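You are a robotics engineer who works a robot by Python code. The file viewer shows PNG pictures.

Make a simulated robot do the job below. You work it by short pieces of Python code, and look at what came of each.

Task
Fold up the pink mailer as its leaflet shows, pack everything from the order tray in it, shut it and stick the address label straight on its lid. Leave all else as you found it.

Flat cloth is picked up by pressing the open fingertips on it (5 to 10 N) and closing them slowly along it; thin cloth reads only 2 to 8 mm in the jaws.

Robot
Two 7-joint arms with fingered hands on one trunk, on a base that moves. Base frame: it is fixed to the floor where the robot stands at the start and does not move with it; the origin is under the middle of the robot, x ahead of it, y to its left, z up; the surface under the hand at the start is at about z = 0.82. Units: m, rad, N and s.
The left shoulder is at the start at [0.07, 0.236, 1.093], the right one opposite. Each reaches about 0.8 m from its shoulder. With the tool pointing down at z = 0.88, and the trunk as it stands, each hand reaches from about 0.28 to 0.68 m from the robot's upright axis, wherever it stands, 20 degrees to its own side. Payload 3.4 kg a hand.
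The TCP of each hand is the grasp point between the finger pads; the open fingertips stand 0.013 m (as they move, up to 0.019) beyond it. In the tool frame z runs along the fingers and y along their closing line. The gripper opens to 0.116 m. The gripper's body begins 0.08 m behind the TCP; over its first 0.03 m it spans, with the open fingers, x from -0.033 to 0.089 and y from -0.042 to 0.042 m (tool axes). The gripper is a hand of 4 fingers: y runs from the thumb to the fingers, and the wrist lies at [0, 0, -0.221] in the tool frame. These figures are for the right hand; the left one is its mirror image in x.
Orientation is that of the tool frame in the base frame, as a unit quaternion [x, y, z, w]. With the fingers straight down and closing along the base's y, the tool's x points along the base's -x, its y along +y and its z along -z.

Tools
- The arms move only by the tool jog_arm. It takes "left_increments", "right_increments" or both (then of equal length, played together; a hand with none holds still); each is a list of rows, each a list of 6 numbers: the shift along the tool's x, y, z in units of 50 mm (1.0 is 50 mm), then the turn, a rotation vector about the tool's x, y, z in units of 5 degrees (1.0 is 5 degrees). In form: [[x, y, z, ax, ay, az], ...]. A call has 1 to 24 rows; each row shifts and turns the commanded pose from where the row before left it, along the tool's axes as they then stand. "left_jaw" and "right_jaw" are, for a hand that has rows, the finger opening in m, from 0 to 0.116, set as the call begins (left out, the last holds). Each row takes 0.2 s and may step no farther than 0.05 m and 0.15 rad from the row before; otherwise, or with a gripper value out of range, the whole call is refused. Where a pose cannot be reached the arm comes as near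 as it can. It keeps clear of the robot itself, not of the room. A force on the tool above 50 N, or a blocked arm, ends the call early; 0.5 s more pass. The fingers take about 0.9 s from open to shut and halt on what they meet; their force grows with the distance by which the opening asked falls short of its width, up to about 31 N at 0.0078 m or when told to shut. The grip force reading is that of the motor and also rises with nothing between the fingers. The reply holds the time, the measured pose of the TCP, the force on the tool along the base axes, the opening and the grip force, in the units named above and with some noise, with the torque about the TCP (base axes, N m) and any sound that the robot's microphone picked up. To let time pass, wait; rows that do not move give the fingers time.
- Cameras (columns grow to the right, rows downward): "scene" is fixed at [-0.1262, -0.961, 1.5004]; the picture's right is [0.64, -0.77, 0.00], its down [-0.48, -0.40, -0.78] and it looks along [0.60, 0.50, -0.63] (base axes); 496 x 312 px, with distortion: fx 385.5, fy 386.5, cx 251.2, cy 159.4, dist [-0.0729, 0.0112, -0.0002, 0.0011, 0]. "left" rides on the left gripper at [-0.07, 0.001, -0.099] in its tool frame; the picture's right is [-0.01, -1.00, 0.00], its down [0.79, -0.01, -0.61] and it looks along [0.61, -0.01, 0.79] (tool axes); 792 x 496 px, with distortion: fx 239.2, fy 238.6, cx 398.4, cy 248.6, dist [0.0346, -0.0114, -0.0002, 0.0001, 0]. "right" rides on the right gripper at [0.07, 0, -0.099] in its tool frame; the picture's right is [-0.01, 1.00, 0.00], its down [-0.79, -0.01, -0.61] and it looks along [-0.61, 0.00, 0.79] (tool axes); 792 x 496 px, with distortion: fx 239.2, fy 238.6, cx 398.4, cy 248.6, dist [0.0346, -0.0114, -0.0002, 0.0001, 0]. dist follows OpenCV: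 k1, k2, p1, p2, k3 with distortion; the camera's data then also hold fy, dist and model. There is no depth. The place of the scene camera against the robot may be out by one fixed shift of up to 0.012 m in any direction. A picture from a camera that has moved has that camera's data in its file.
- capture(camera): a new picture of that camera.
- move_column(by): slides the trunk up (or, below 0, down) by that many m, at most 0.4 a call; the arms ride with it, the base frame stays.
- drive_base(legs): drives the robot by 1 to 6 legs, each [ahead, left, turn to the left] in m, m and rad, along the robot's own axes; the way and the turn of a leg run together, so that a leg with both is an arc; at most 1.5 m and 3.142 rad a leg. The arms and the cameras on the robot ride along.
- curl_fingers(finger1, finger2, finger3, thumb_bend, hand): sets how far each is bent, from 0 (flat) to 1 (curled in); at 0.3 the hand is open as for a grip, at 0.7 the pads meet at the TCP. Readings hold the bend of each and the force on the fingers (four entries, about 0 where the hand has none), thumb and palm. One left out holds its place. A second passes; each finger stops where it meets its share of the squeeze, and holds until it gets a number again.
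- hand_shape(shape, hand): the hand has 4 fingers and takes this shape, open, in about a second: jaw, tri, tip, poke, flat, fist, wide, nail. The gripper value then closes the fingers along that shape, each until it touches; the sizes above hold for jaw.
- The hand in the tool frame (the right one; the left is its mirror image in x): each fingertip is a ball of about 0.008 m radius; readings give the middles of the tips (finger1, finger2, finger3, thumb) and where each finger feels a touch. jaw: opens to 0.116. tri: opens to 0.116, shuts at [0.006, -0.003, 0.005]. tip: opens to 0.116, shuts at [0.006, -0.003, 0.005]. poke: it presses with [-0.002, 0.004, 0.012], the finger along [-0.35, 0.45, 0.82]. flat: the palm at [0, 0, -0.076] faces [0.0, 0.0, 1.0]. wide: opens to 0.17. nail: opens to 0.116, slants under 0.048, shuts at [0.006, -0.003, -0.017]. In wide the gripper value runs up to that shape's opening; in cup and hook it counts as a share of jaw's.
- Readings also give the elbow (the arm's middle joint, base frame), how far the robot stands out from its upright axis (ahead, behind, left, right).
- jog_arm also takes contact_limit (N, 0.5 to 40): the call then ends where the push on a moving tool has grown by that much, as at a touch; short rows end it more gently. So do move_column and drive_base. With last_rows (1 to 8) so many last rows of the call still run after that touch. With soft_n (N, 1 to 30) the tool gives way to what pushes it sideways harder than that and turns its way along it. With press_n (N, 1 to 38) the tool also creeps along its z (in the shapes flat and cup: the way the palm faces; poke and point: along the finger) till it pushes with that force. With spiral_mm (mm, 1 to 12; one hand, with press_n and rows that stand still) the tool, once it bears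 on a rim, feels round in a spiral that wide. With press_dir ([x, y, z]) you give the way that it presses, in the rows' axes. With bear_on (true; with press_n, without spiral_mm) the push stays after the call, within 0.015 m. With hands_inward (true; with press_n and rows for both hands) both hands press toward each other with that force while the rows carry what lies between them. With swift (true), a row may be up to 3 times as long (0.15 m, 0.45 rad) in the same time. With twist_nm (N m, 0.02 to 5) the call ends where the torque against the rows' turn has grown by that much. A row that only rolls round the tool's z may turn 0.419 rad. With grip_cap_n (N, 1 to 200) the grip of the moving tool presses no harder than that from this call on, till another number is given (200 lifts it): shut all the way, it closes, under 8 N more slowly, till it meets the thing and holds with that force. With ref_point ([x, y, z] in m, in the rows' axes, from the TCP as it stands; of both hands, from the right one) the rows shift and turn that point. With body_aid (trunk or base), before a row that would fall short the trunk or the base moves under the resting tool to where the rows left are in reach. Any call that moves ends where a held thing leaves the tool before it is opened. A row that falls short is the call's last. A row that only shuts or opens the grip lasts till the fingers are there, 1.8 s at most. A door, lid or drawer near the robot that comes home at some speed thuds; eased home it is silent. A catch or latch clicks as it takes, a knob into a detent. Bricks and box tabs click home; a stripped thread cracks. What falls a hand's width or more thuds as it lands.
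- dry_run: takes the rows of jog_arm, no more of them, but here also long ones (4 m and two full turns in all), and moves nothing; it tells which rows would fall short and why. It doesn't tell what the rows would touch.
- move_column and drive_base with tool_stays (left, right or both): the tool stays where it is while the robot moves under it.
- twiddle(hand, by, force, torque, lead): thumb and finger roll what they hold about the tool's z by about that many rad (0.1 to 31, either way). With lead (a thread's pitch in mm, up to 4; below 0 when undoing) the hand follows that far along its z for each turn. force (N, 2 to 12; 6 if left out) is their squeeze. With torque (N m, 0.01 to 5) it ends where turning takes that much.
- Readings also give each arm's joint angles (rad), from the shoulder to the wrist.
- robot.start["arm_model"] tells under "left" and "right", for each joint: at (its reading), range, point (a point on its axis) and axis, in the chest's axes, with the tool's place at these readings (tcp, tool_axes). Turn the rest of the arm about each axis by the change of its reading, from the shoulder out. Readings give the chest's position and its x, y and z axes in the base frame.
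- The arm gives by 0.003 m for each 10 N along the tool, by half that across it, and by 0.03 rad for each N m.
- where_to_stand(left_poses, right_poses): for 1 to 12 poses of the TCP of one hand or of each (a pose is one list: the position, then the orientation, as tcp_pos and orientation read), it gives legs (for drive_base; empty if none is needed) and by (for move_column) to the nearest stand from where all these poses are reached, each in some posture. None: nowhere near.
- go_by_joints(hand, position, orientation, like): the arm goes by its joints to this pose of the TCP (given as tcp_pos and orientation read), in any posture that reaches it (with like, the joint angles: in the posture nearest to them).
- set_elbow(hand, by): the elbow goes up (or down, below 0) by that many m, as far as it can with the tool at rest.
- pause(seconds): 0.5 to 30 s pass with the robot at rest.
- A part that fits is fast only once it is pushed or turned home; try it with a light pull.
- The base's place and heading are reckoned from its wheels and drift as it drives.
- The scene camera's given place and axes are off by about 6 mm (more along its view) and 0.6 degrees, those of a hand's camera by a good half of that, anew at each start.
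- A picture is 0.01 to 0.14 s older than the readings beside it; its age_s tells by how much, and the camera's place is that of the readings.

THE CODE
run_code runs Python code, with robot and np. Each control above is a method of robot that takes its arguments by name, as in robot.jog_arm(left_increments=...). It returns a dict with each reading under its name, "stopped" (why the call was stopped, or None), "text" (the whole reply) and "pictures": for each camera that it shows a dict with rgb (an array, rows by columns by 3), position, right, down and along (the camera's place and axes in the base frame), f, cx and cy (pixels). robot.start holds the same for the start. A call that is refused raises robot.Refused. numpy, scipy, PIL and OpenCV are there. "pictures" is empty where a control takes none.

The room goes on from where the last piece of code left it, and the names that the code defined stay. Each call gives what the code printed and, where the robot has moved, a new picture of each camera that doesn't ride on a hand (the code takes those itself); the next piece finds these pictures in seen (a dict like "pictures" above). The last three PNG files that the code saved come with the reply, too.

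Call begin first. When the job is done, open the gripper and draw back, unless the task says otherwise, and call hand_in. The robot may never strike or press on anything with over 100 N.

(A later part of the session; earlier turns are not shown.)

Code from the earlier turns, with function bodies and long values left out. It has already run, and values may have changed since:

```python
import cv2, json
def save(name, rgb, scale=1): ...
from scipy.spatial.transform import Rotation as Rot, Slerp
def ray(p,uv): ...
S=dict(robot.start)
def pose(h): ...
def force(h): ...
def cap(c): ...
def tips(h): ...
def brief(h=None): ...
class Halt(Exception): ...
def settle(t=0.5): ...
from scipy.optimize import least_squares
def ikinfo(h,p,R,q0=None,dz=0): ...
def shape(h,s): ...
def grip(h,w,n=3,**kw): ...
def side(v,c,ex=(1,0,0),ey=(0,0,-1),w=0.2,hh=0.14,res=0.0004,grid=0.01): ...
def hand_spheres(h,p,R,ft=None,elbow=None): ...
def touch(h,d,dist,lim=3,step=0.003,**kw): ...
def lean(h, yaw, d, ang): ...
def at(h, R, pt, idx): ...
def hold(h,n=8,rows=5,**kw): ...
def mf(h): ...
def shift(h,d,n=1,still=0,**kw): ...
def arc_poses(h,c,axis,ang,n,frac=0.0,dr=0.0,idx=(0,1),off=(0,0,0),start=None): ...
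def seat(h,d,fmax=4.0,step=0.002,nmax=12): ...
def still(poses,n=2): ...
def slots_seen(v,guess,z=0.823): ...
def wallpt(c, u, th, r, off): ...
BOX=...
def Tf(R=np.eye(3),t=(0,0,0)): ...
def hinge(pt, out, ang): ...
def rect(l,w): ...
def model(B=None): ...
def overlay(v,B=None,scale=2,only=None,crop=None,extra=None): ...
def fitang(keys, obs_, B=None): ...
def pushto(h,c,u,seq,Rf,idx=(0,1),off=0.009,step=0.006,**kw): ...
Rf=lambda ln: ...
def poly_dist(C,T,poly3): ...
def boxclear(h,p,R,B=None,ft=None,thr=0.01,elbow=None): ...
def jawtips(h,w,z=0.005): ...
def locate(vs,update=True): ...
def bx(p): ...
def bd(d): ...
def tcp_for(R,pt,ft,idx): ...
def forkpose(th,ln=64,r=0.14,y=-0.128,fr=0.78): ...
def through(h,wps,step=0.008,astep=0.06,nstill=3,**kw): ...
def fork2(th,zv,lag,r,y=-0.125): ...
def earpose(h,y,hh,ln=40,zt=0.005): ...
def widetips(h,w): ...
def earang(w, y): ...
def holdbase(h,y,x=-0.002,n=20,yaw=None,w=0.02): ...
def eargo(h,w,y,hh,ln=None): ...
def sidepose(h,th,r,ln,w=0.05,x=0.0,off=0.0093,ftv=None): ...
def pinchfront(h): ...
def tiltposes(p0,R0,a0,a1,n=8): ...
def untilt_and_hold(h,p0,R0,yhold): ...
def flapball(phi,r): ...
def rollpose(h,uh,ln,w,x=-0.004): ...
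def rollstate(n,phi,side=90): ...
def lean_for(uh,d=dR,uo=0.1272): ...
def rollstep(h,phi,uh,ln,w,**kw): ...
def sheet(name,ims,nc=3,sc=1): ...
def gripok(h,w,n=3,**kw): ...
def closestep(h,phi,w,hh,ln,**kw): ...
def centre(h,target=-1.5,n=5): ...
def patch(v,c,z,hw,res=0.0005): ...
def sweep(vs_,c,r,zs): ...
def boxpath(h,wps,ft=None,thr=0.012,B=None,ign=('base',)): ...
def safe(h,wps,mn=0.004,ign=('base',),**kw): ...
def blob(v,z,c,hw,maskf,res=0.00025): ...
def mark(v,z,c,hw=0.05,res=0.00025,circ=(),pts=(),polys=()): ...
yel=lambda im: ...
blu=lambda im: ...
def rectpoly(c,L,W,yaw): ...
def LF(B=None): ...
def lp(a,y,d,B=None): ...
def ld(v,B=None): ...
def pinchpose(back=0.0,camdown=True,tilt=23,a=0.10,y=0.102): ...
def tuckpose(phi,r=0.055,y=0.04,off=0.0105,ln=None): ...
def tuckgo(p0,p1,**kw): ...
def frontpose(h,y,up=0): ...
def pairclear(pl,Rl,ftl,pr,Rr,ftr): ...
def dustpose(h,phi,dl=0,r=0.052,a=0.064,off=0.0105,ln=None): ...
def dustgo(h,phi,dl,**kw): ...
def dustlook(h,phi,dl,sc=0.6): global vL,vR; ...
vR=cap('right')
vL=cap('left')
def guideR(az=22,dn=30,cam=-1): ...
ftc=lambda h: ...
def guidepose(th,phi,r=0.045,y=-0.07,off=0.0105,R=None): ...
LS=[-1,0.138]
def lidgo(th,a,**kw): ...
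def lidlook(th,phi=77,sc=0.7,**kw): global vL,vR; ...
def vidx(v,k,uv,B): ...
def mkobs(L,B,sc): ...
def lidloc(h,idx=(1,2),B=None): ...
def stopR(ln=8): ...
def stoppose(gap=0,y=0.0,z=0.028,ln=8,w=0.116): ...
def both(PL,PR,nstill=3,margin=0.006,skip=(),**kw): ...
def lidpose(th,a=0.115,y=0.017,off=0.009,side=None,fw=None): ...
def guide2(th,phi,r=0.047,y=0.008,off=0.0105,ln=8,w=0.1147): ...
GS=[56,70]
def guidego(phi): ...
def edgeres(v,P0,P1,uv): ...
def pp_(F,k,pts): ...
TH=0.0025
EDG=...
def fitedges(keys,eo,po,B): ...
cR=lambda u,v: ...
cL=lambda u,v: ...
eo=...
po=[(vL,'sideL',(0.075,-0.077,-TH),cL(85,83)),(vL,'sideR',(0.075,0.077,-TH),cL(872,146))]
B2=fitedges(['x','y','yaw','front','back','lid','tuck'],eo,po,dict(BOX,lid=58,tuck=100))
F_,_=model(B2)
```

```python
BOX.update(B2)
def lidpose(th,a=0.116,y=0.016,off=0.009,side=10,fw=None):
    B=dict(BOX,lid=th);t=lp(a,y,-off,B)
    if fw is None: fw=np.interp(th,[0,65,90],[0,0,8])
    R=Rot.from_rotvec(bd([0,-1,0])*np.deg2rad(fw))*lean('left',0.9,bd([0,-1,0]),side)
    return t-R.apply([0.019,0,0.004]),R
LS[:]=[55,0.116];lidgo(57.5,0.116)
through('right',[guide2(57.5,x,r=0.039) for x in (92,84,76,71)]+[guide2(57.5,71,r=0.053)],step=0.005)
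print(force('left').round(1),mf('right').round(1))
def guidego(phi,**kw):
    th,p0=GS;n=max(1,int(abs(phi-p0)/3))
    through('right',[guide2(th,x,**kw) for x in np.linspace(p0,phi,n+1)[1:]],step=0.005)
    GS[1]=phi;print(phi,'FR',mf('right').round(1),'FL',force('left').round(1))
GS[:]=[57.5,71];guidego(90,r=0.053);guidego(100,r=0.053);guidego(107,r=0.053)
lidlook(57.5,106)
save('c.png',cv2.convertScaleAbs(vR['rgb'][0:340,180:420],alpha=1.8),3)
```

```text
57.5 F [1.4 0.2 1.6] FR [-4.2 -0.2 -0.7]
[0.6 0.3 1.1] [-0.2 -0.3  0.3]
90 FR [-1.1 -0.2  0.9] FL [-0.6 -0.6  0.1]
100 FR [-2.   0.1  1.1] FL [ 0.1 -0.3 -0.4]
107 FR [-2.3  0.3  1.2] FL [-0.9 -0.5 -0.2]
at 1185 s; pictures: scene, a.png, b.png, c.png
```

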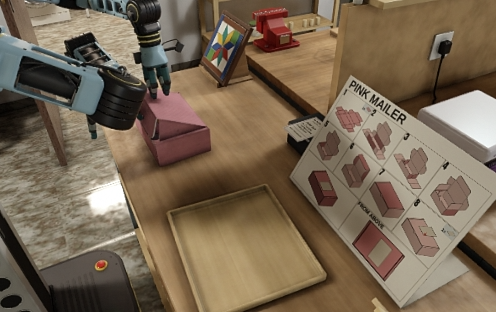

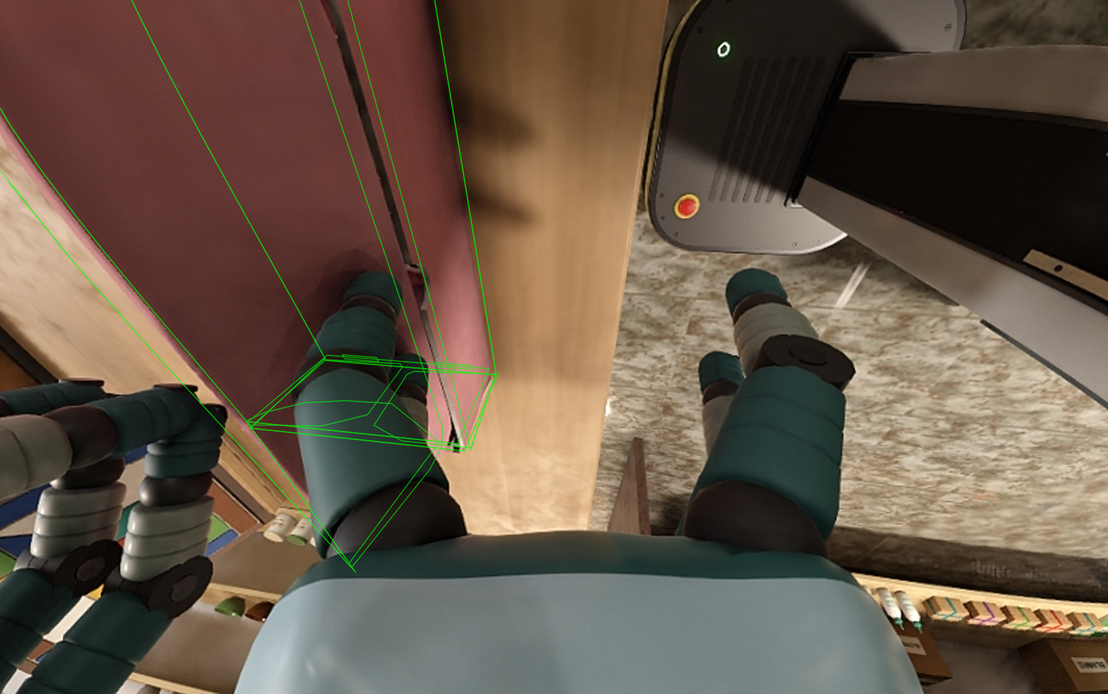

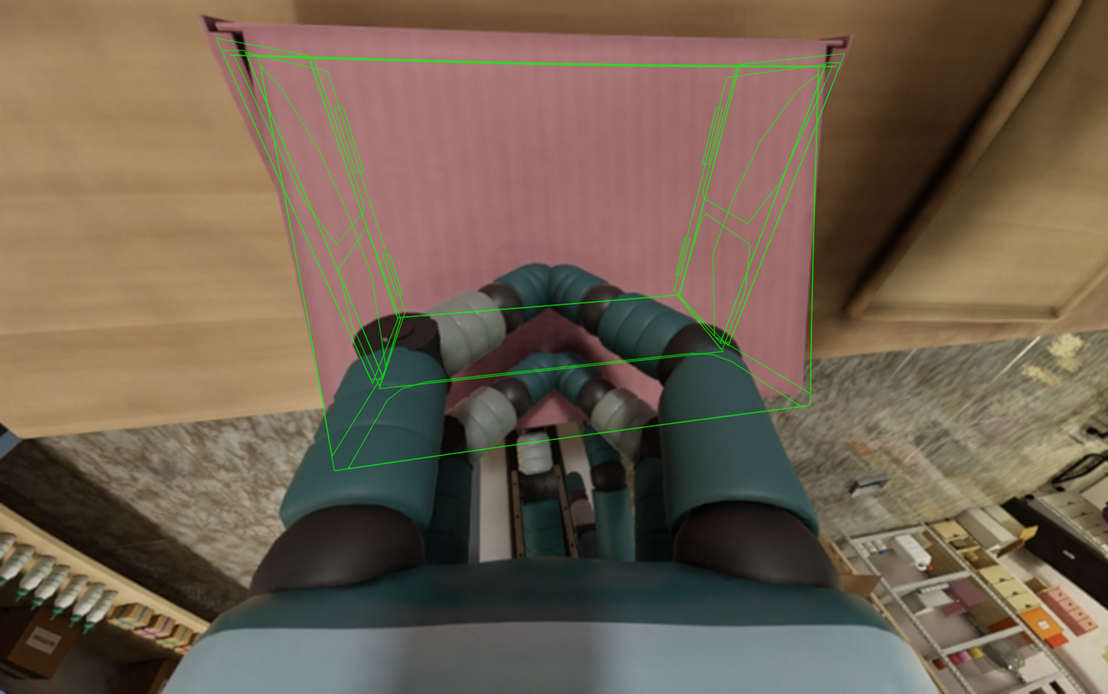

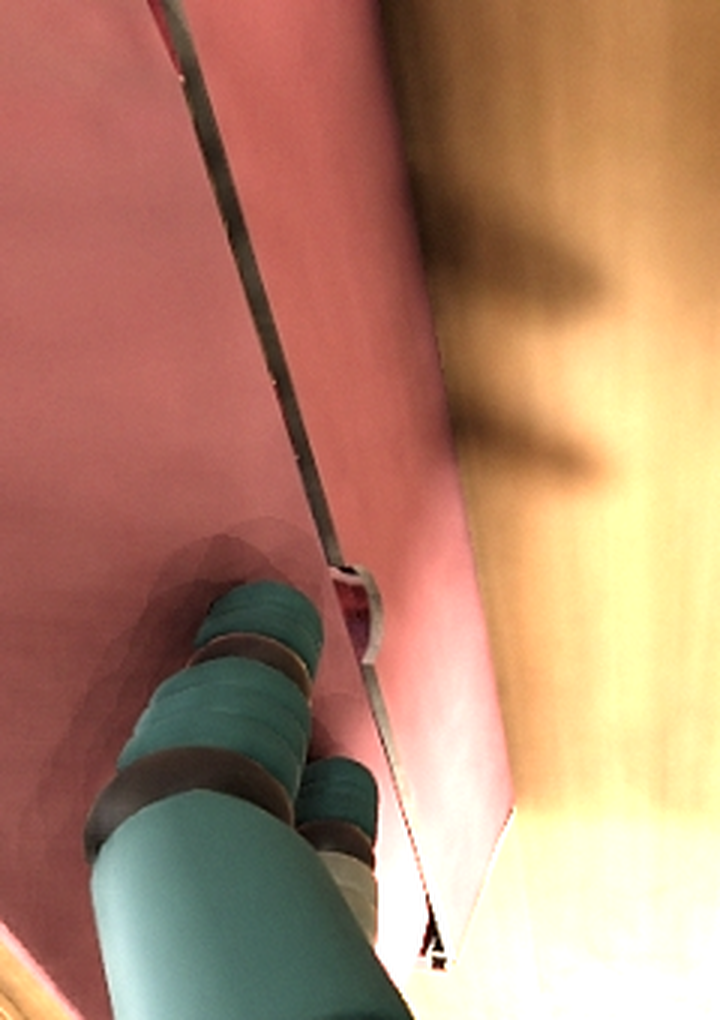

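```python
s14=lambda u,v:np.array([u,v])/1.4
eo=[(vR,'fin',cR(184,80)),(vR,'fin',cR(276,382)),(vR,'fin',cR(398,790)),(vR,'fout',cR(207,80)),(vR,'fout',cR(293,382)),(vR,'fout',cR(407,790)),
    (vR,'tip',cR(180,78)),(vR,'tip',cR(347,620)),(vR,'tip',cR(273,382)),(vR,'fbot',cR(432,300)),(vR,'fbot',cR(500,720)),
    (vR,'crease',s14(100,243)),(vR,'crease',s14(30,158)),(vL,'crease',s14(545,427)),
    (vL,'btop',s14(330,25)),(vL,'btop',s14(740,37))]
po=[(vL,'sideL',(0.075,-0.077,-TH),s14(200,15)),(vL,'sideR',(0.075,0.077,-TH),s14(853,35))]
B2=fitedges(['x','y','yaw','front','back','lid','tuck'],eo,po,dict(BOX,lid=60,tuck=102))
F_,_=model(B2)
for e in EDG: print(e,pp_(F_,*EDG[e]).round(4).tolist())
print(tips('right')[2:],lidloc('left',B=B2))
print((np.linalg.inv(F_['tuck'])@np.r_[tips('right')[2:].mean(0),1])[:3])
vs=cap('scene');save('c.png',vs['rgb'][90:175,125:225],8)
```

```text
{'x': 0.4667, 'y': 0.0, 'yaw': 0.6367, 'front': 86.1478, 'back': 92.4132, 'lid': 61.3391, 'tuck': 101.5145} [ 0.2  0.1  0.2 -0.5 -0.3  0.4 -0.1  0.2 -0.1 -0.5  0.6  0.3 -0.3 -0.1  0.3 -0.2  0.3  0.8  0.5 -0.2 -0.8  0.7]
fin [[0.3846, 0.0991, 0.8973], [0.3868, -0.1008, 0.8973]]
fout [[0.3821, 0.0991, 0.8972], [0.3843, -0.1009, 0.8972]]
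tip [[0.3871, -0.1008, 0.8977], [0.3848, 0.0991, 0.8977]]
crease [[0.4072, -0.1006, 0.9665], [0.405, 0.0994, 0.9665]]
fbot [[0.3871, 0.0992, 0.8218], [0.3894, -0.1008, 0.8218]]
btop [[0.5431, -0.0991, 0.898], [0.5409, 0.1009, 0.898]]
[[ 0.3835  0.0267  0.922 ]
 [ 0.3845 -0.0115  0.9233]] [ 0.1207  0.0163 -0.0138]
[ 0.0454  0.0085 -0.0106]
at 1185 s; pictures: c.png
```

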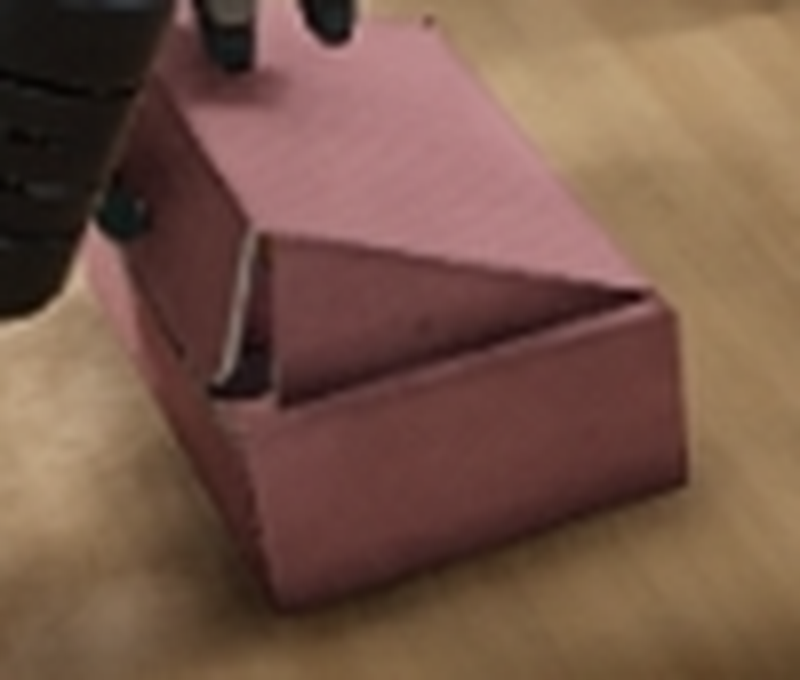

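```python
BOX.update(B2)
LS[:]=[59,0.1207];lidgo(61,0.1207)
PL=[];PR=[]
for th,phi in ((61.3,103),(61.8,104.5),(62.5,105.5),(63.3,106),(64.2,106),(65,106)):
    PL.append(lidpose(th,0.1207));PR.append(guide2(th,phi,r=0.0454,y=0.0085))
both(PL,PR);LS[:]=[65,0.1207]
print('FL',mf('left').round(1),'FR',mf('right').round(1))
lidlook(65,104)
save('b.png',cv2.convertScaleAbs(vR['rgb'][0:380,160:420],alpha=1.6),2.5)
vs=cap('scene');save('c.png',vs['rgb'][90:175,125:225],8)
```

```text
61 F [1.4 0.4 3.5] FR [-1.2 -0.   0.5]
FL [16.7  5.  18.8] FR [-14.   -1.6  11.4]
at 1188 s; pictures: scene, a.png, b.png, c.png
```

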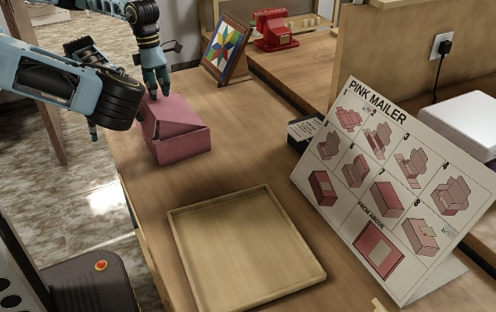

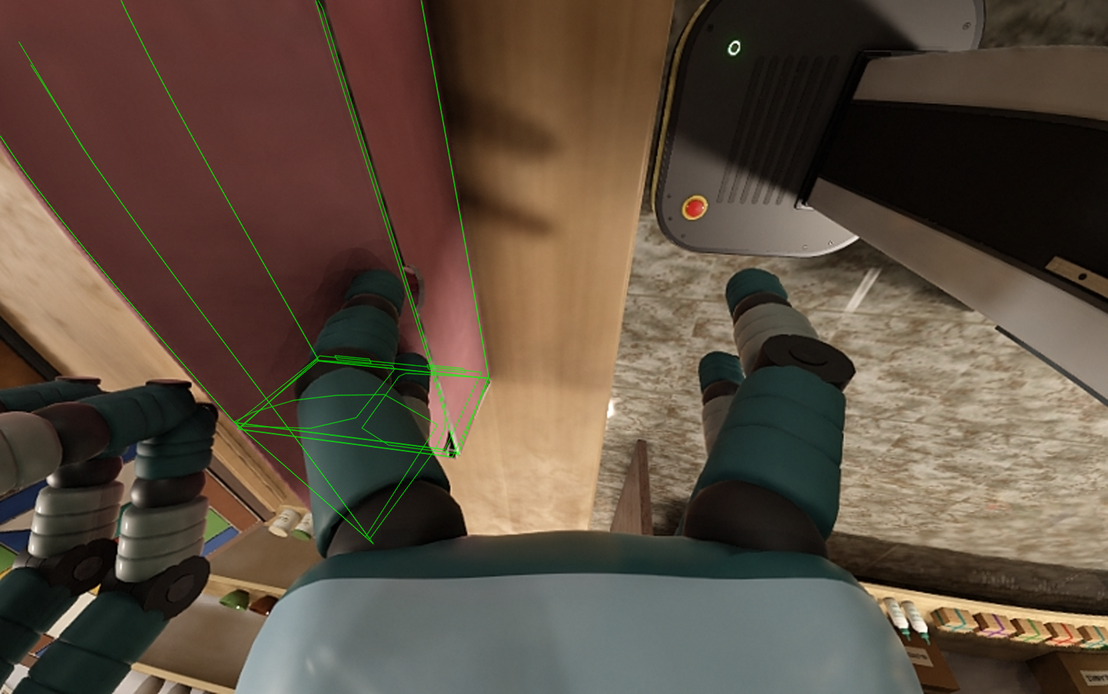

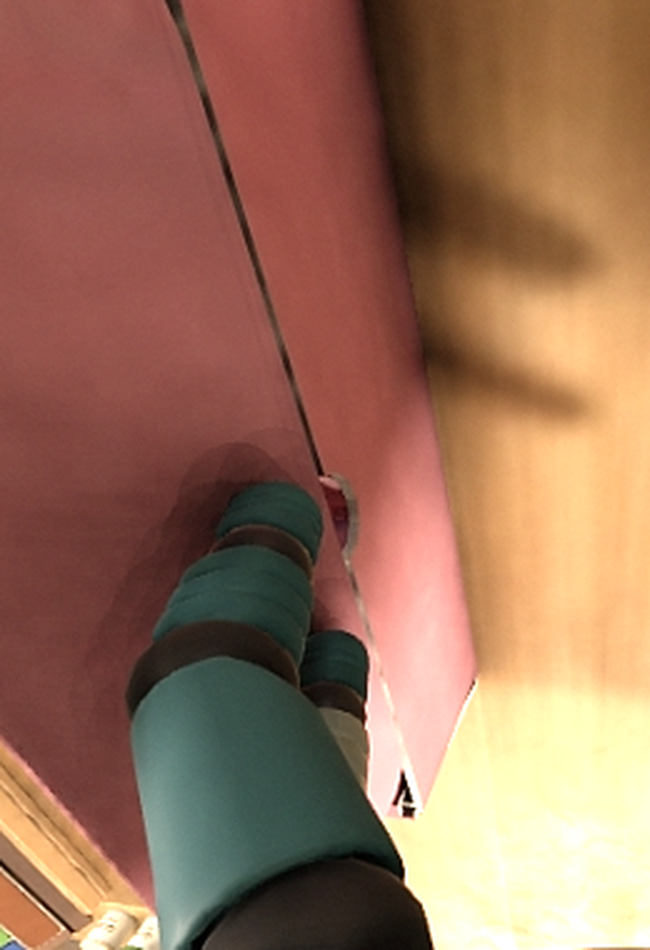

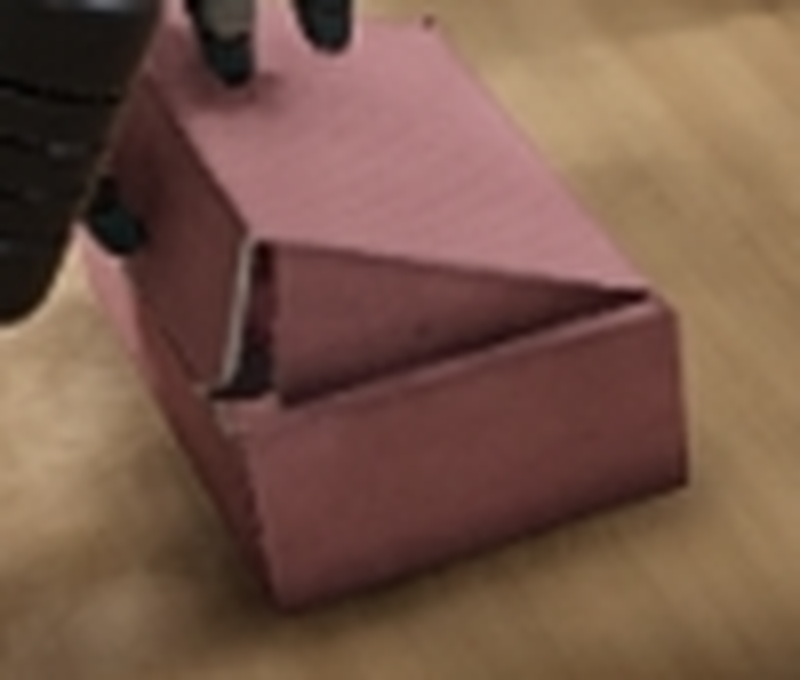

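```python
PL=[];PR=[]
for th,phi in ((63.3,104),(61.5,101.5),(60,100),(58,99),(56,98),(54,98)):
    PL.append(lidpose(th,0.1207));PR.append(guide2(th,phi,r=0.0454,y=0.0085))
both(PL,PR);LS[:]=[54,0.1207]
print('FL',mf('left').round(1),'FR',mf('right').round(1))
lidlook(54,98)
vs=cap('scene');save('c.png',vs['rgb'][90:175,125:225],8)
```

```text
FL [0.1 0.2 0. ] FR [-0.5  0.3 -0.4]
at 1190 s; pictures: scene, a.png, b.png, c.png
```

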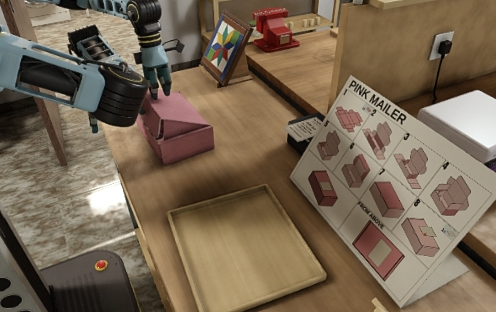

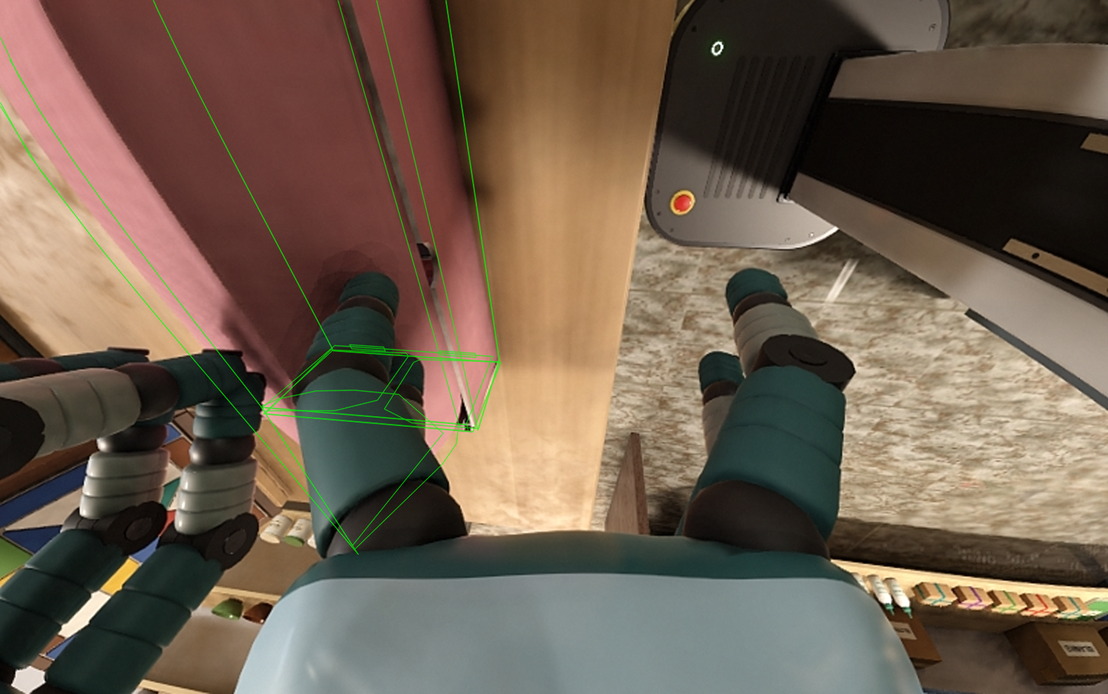

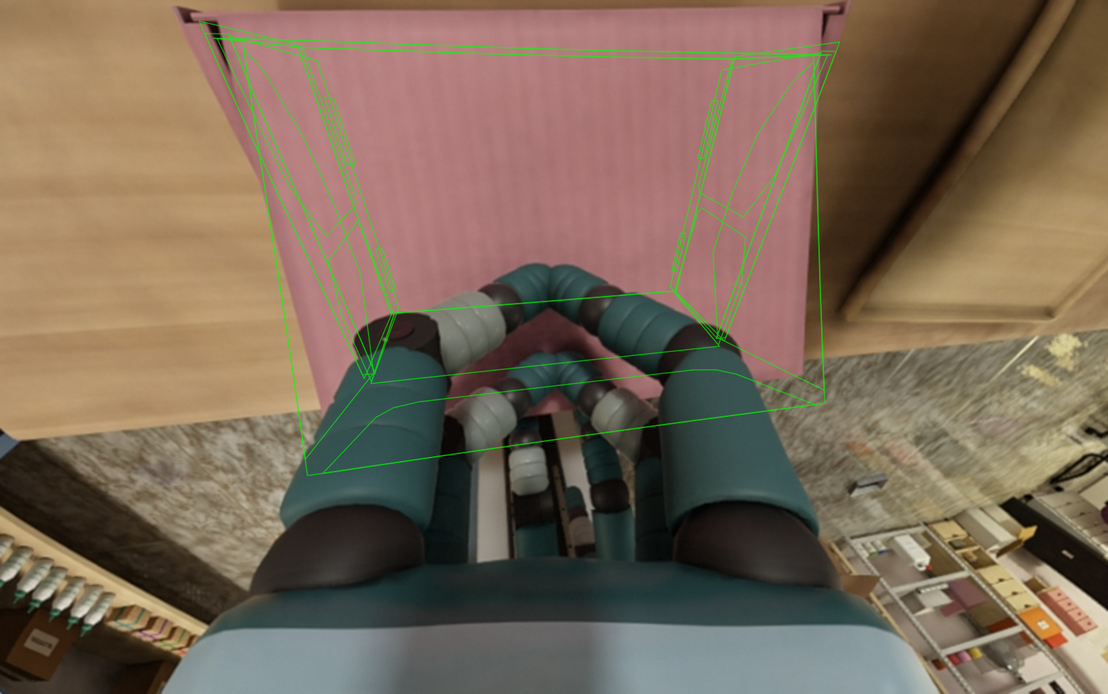

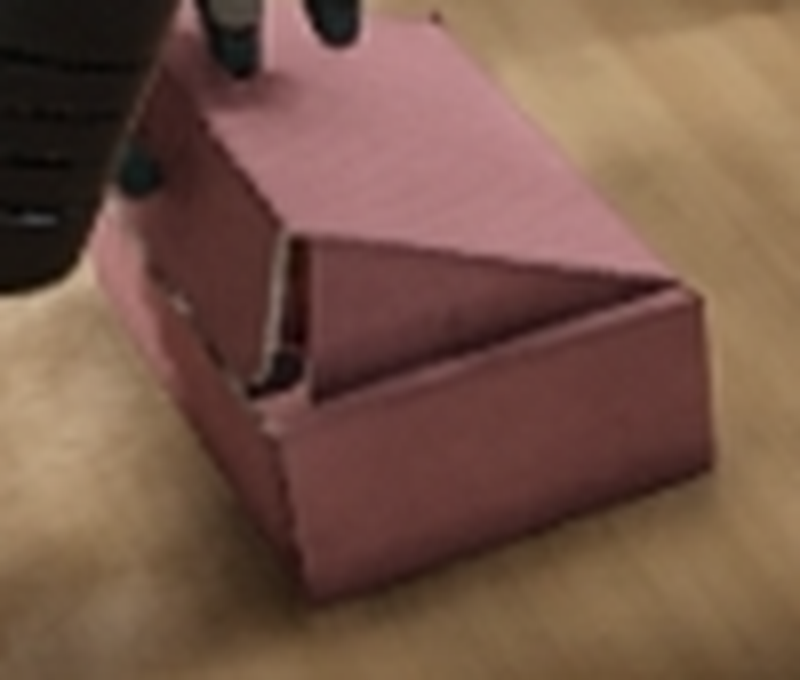

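```python
save('a.png',cv2.convertScaleAbs(vR['rgb'][0:340,180:420],alpha=1.6),3)
print(tips('right')[2:],tips('left')[1:3])
```

```text
[[ 0.3899  0.0265  0.9373]
 [ 0.3901 -0.0109  0.9375]] [[0.4372 0.0167 0.9632]
 [0.4377 0.0083 0.9639]]
at 1190 s; pictures: a.png
```

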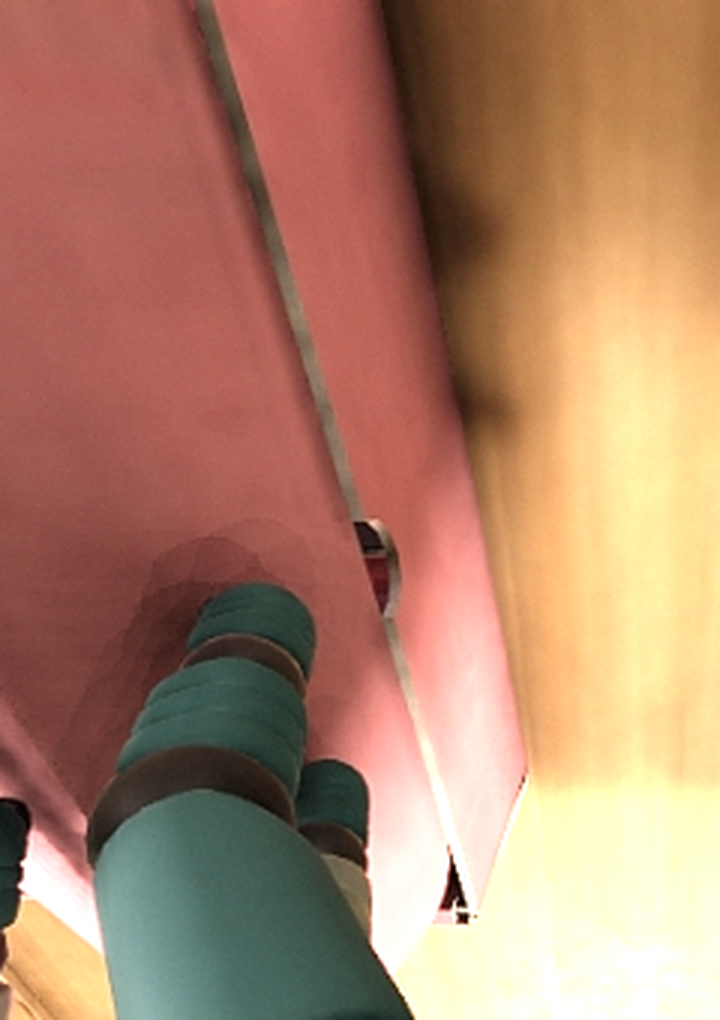

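```python
eo=[(vR,'fin',cR(213,72)),(vR,'fin',cR(305,380)),(vR,'fin',cR(428,790)),(vR,'fout',cR(233,72)),(vR,'fout',cR(321,380)),(vR,'fout',cR(438,790)),
    (vR,'tip',cR(364,565)),(vR,'tip',cR(374,598)),(vR,'fbot',cR(420,200)),(vR,'fbot',cR(505,650)),
    (vR,'crease',s14(100,108)),(vR,'crease',s14(215,272)),(vL,'crease',s14(545,413)),(vL,'crease',s14(790,375)),
    (vL,'btop',s14(330,11)),(vL,'btop',s14(740,8))]
po=[(vL,'sideL',(0.075,-0.077,-TH),s14(174,6)),(vL,'sideR',(0.075,0.077,-TH),s14(851,1))]
B2=fitedges(['x','y','yaw','front','back','lid','tuck'],eo,po,dict(BOX,lid=60,tuck=102))
F_,_=model(B2)
for e in EDG: print(e,pp_(F_,*EDG[e]).round(4).tolist())
print(lidloc('left',B=B2))
print((np.linalg.inv(F_['tuck'])@np.r_[tips('right')[2:].mean(0),1])[:3])
save('a.png',overlay(vR,B2,scale=2),0.7)
```

```text
{'x': 0.4742, 'y': 0.0009, 'yaw': 2.6044, 'front': 87.0586, 'back': 91.7391, 'lid': 63.1044, 'tuck': 102.7806} [-0.2  0.1  0.7 -0.8 -0.3  0.5  0.  -0.  -0.6 -0.1 -0.6 -0.1 -0.5 -1.3  1.   0.7 -0.2  0.4  0.2 -0.5 -0.4  0.3]
fin [[0.3899, 0.0971, 0.8974], [0.3989, -0.1027, 0.8974]]
fout [[0.3874, 0.097, 0.8973], [0.3964, -0.1028, 0.8973]]
tip [[0.4004, -0.1026, 0.8944], [0.3913, 0.0972, 0.8944]]
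crease [[0.4178, -0.1018, 0.964], [0.4087, 0.098, 0.964]]
fbot [[0.3912, 0.0972, 0.8219], [0.4003, -0.1026, 0.8219]]
btop [[0.5548, -0.0956, 0.898], [0.5458, 0.1042, 0.898]]
[ 0.1273  0.0133 -0.0126]
[ 0.0282  0.0108 -0.0169]
at 1190 s; pictures: a.png
```

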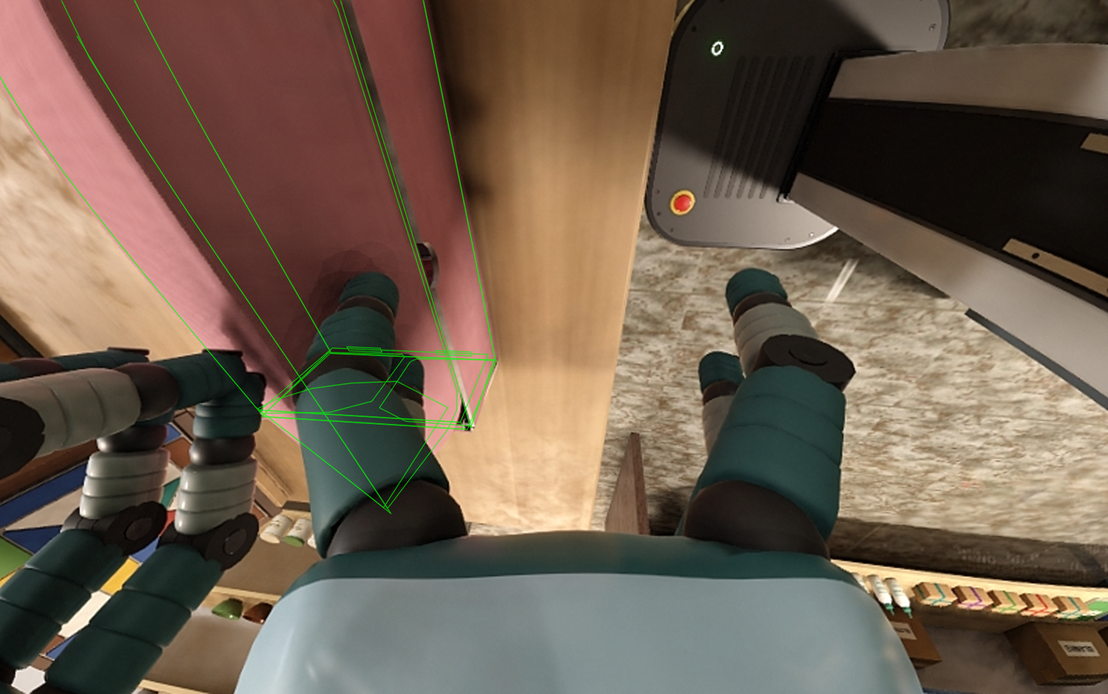

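```python
BOX.update(B2)
pr,Rr=pose('right');p,R=stoppose(0.002,y=0.012)
safe('right',[(pr+[-0.028,0,0],Rr),(p+[-0.012,0,0.03],R),(p+[-0.01,0,0],R),(p,R)],mn=0.001,step=0.012)
def lidgo(th,a,lim=6,**kw):
    t0,a0=LS;n=max(1,int(abs(th-t0)/1.5))
    r=through('left',[lidpose(x,y,**kw) for x,y in zip(np.linspace(t0,th,n+1)[1:],np.linspace(a0,a,n+1)[1:])],step=0.004,astep=0.1,contact_limit=lim,ok_stop=True)
    LS[:]=[th,a];print(th,'F',mf('left').round(1),force('left').round(1),'FR',force('right').round(1))
    if r['stopped']: raise Halt('contact')
LS[:]=[61.5,0.1273]
lidgo(66,0.127,y=0.013);lidgo(71,0.127,y=0.013)
lidlook(71,99)
vs=cap('scene');save('c.png',vs['rgb'][90:175,125:225],8)
```

```text
box clearance {'front': (0.0032, 'tip', [0.317, 0.006, 0.846])}
66 F [ 1.4 -0.4  1.8] [ 2.  -1.3  1.2] FR [-0.8 -0.8 -0.2]
71 F [ 1.4 -0.1  2. ] [1.7 0.  2.3] FR [-0.8 -0.6  0. ]
at 1196 s; pictures: scene, a.png, b.png, c.png
```

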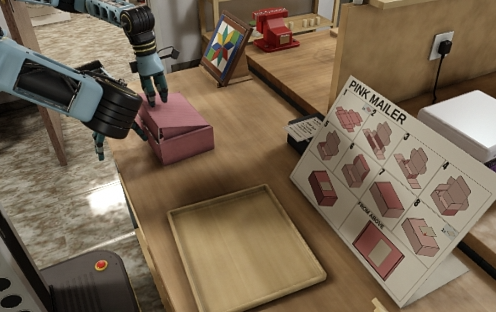

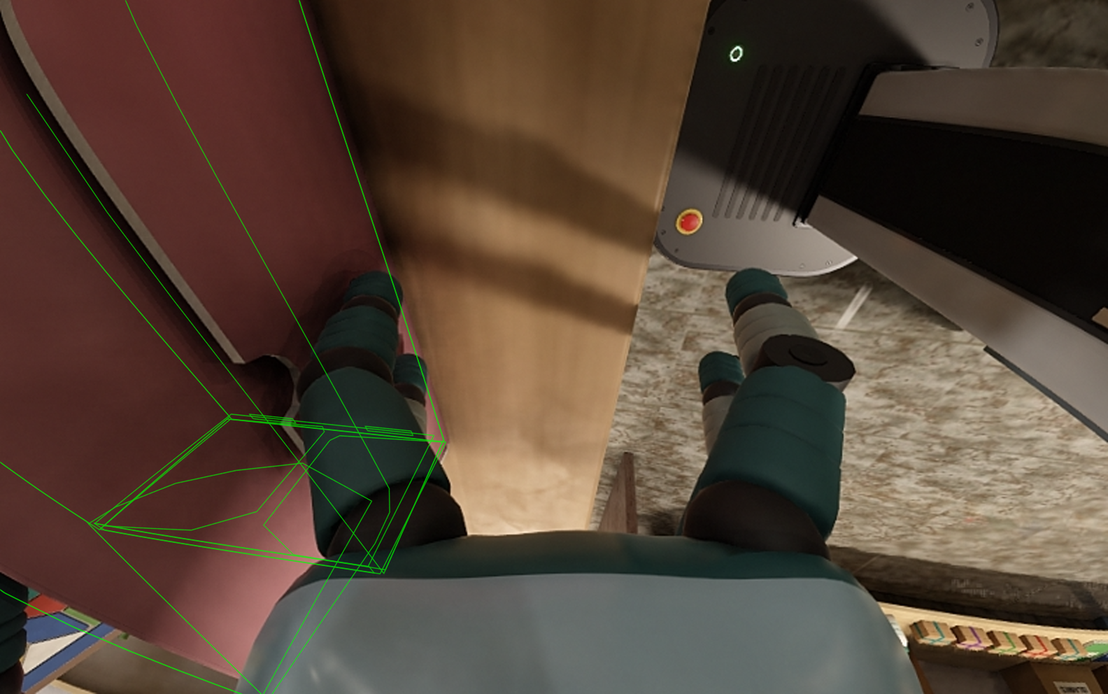

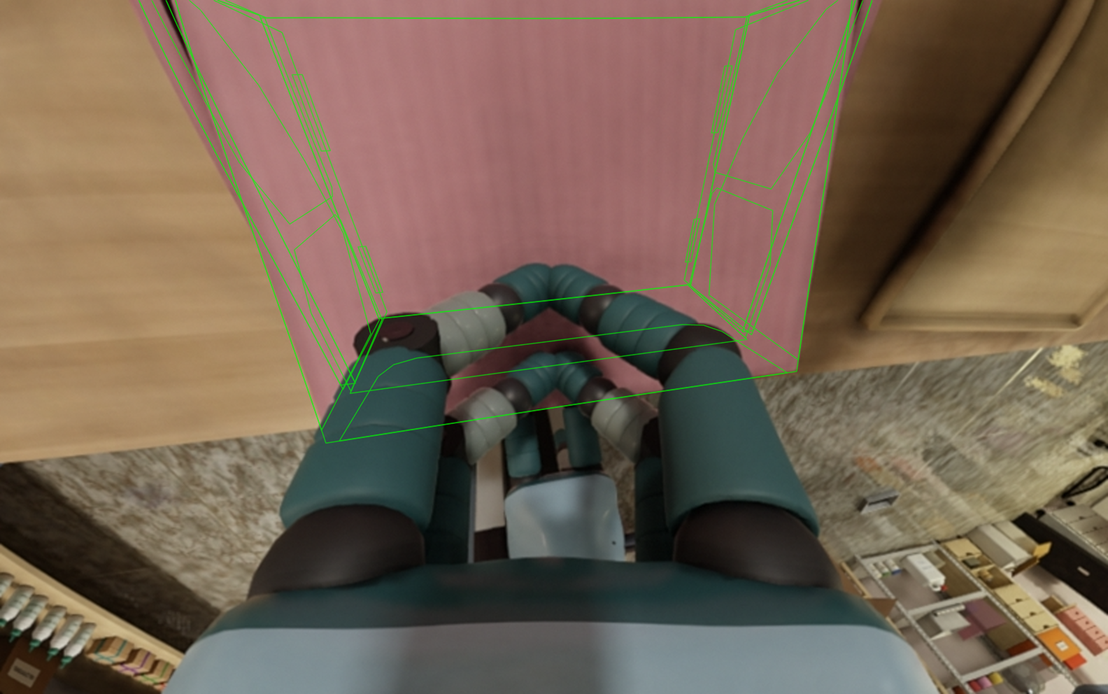

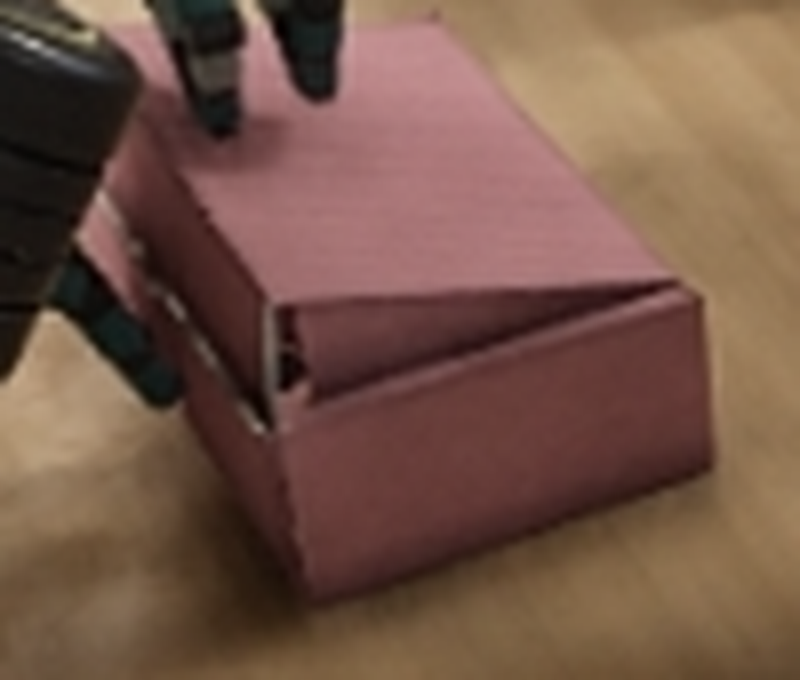

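```python
for th in (77,82,86,88.5): lidgo(th,0.127,y=0.013)
brief('left');print(tips('left'))
lidlook(88.5,90)
vs=cap('scene');save('c.png',vs['rgb'][90:175,125:225],8)
```

```text
77 F [ 0.1 -0.4  2. ] [ 0.8 -0.9  2.5] FR [ 0.7 -0.8 -0.2]
82 F [ 0.7 -0.2  1.2] [0.4 0.1 1.3] FR [-1.5  1.  -0.4]
86 F [0.  0.6 1.1] [1.2 0.2 0.4] FR [-0.5 -0.5 -0.2]
88.5 F [-0.3 -0.3  1. ] [-0.1 -0.3  0.5] FR [0.4 0.5 0.2]
left p [0.4384 0.0124 0.9135] z [ 0.13 -0.17 -0.98] y [ 0.01  0.99 -0.17] F [-0.1 -0.3  0.5] w 0.0001 ff [0.1, 0.1, 0.0, 0.1, 0.1, 0.0] J [ 1.08  0.46 -1.52  1.74 -2.12  1.29 -0.26] elb [0.3  0.33 1.17]
[[0.4585 0.0166 0.9099]
 [0.4201 0.0152 0.9079]
 [0.42   0.0066 0.908 ]
 [0.4577 0.0081 0.9141]]
at 1203 s; pictures: scene, a.png, b.png, c.png
```

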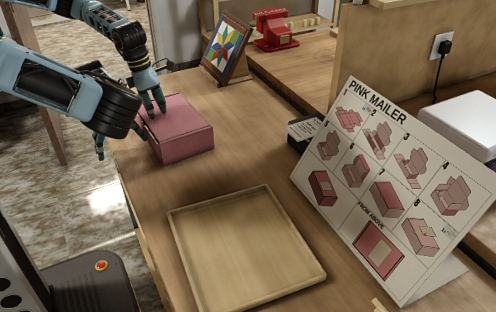

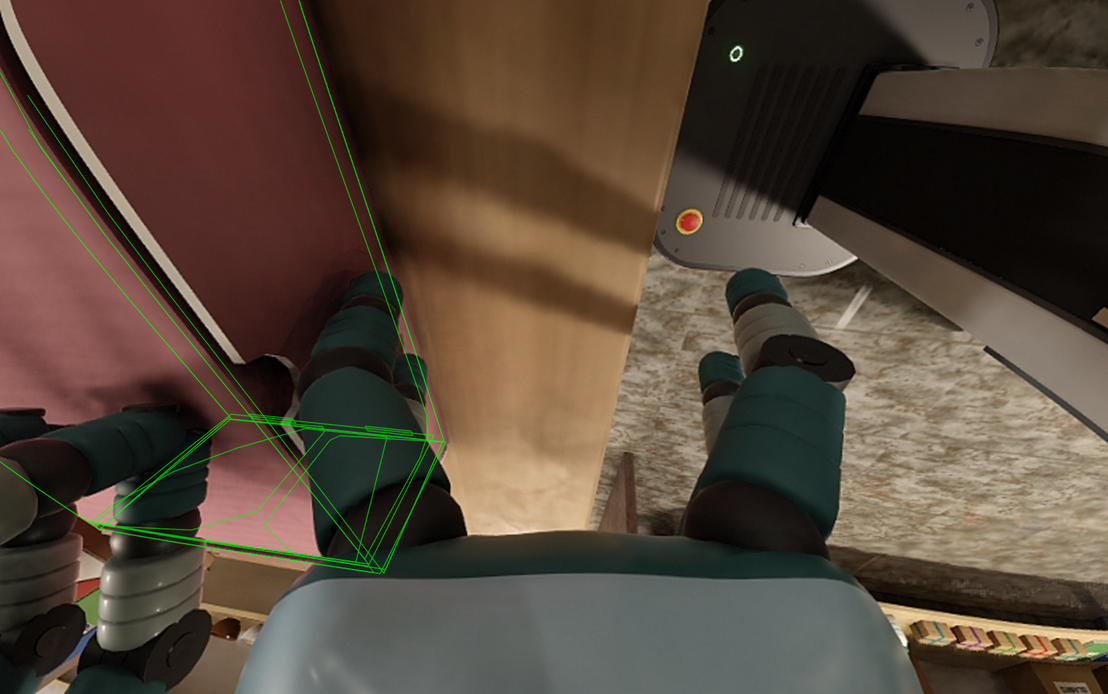

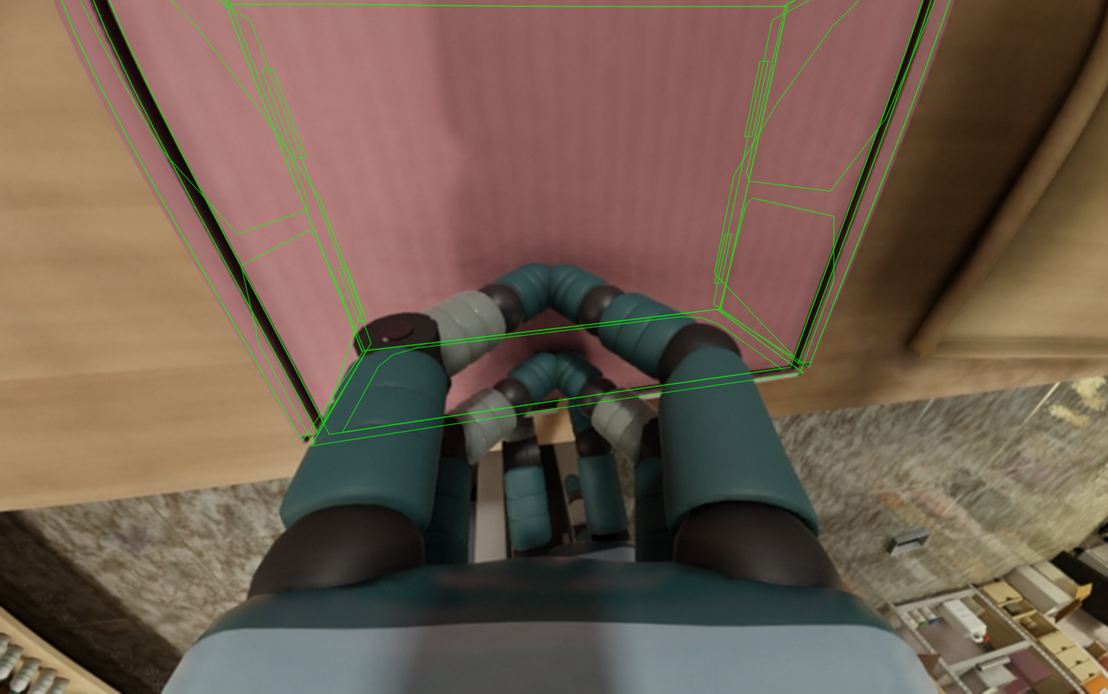

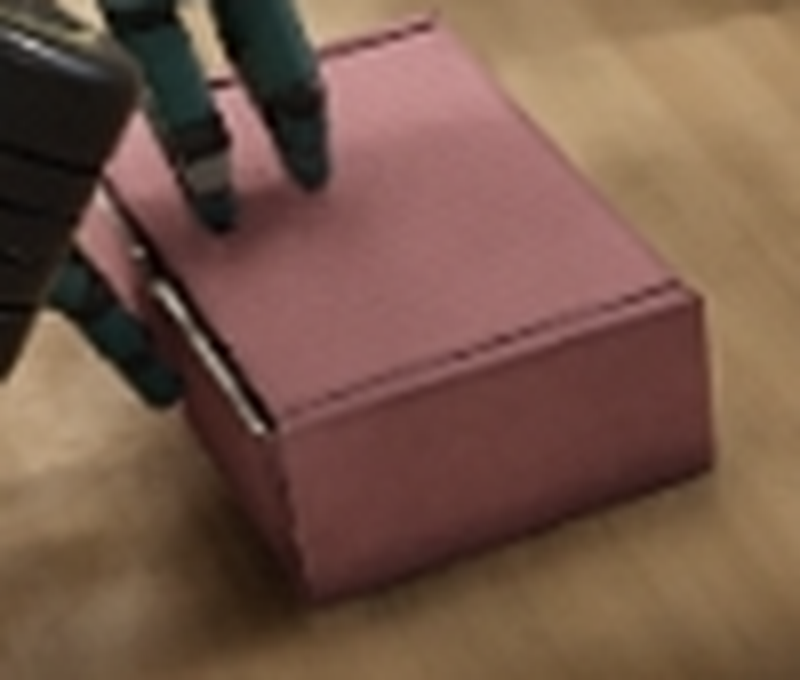

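```python
shift('left',(0,0,0.03),10,3);print(mf('left').round(1))
settle(2)
lidlook(88.5,90)
vs=cap('scene');save('c.png',vs['rgb'][90:175,125:225],8)
```

```text
[-0.2 -0.1  0.1]
at 1208 s; pictures: scene, a.png, b.png, c.png
```

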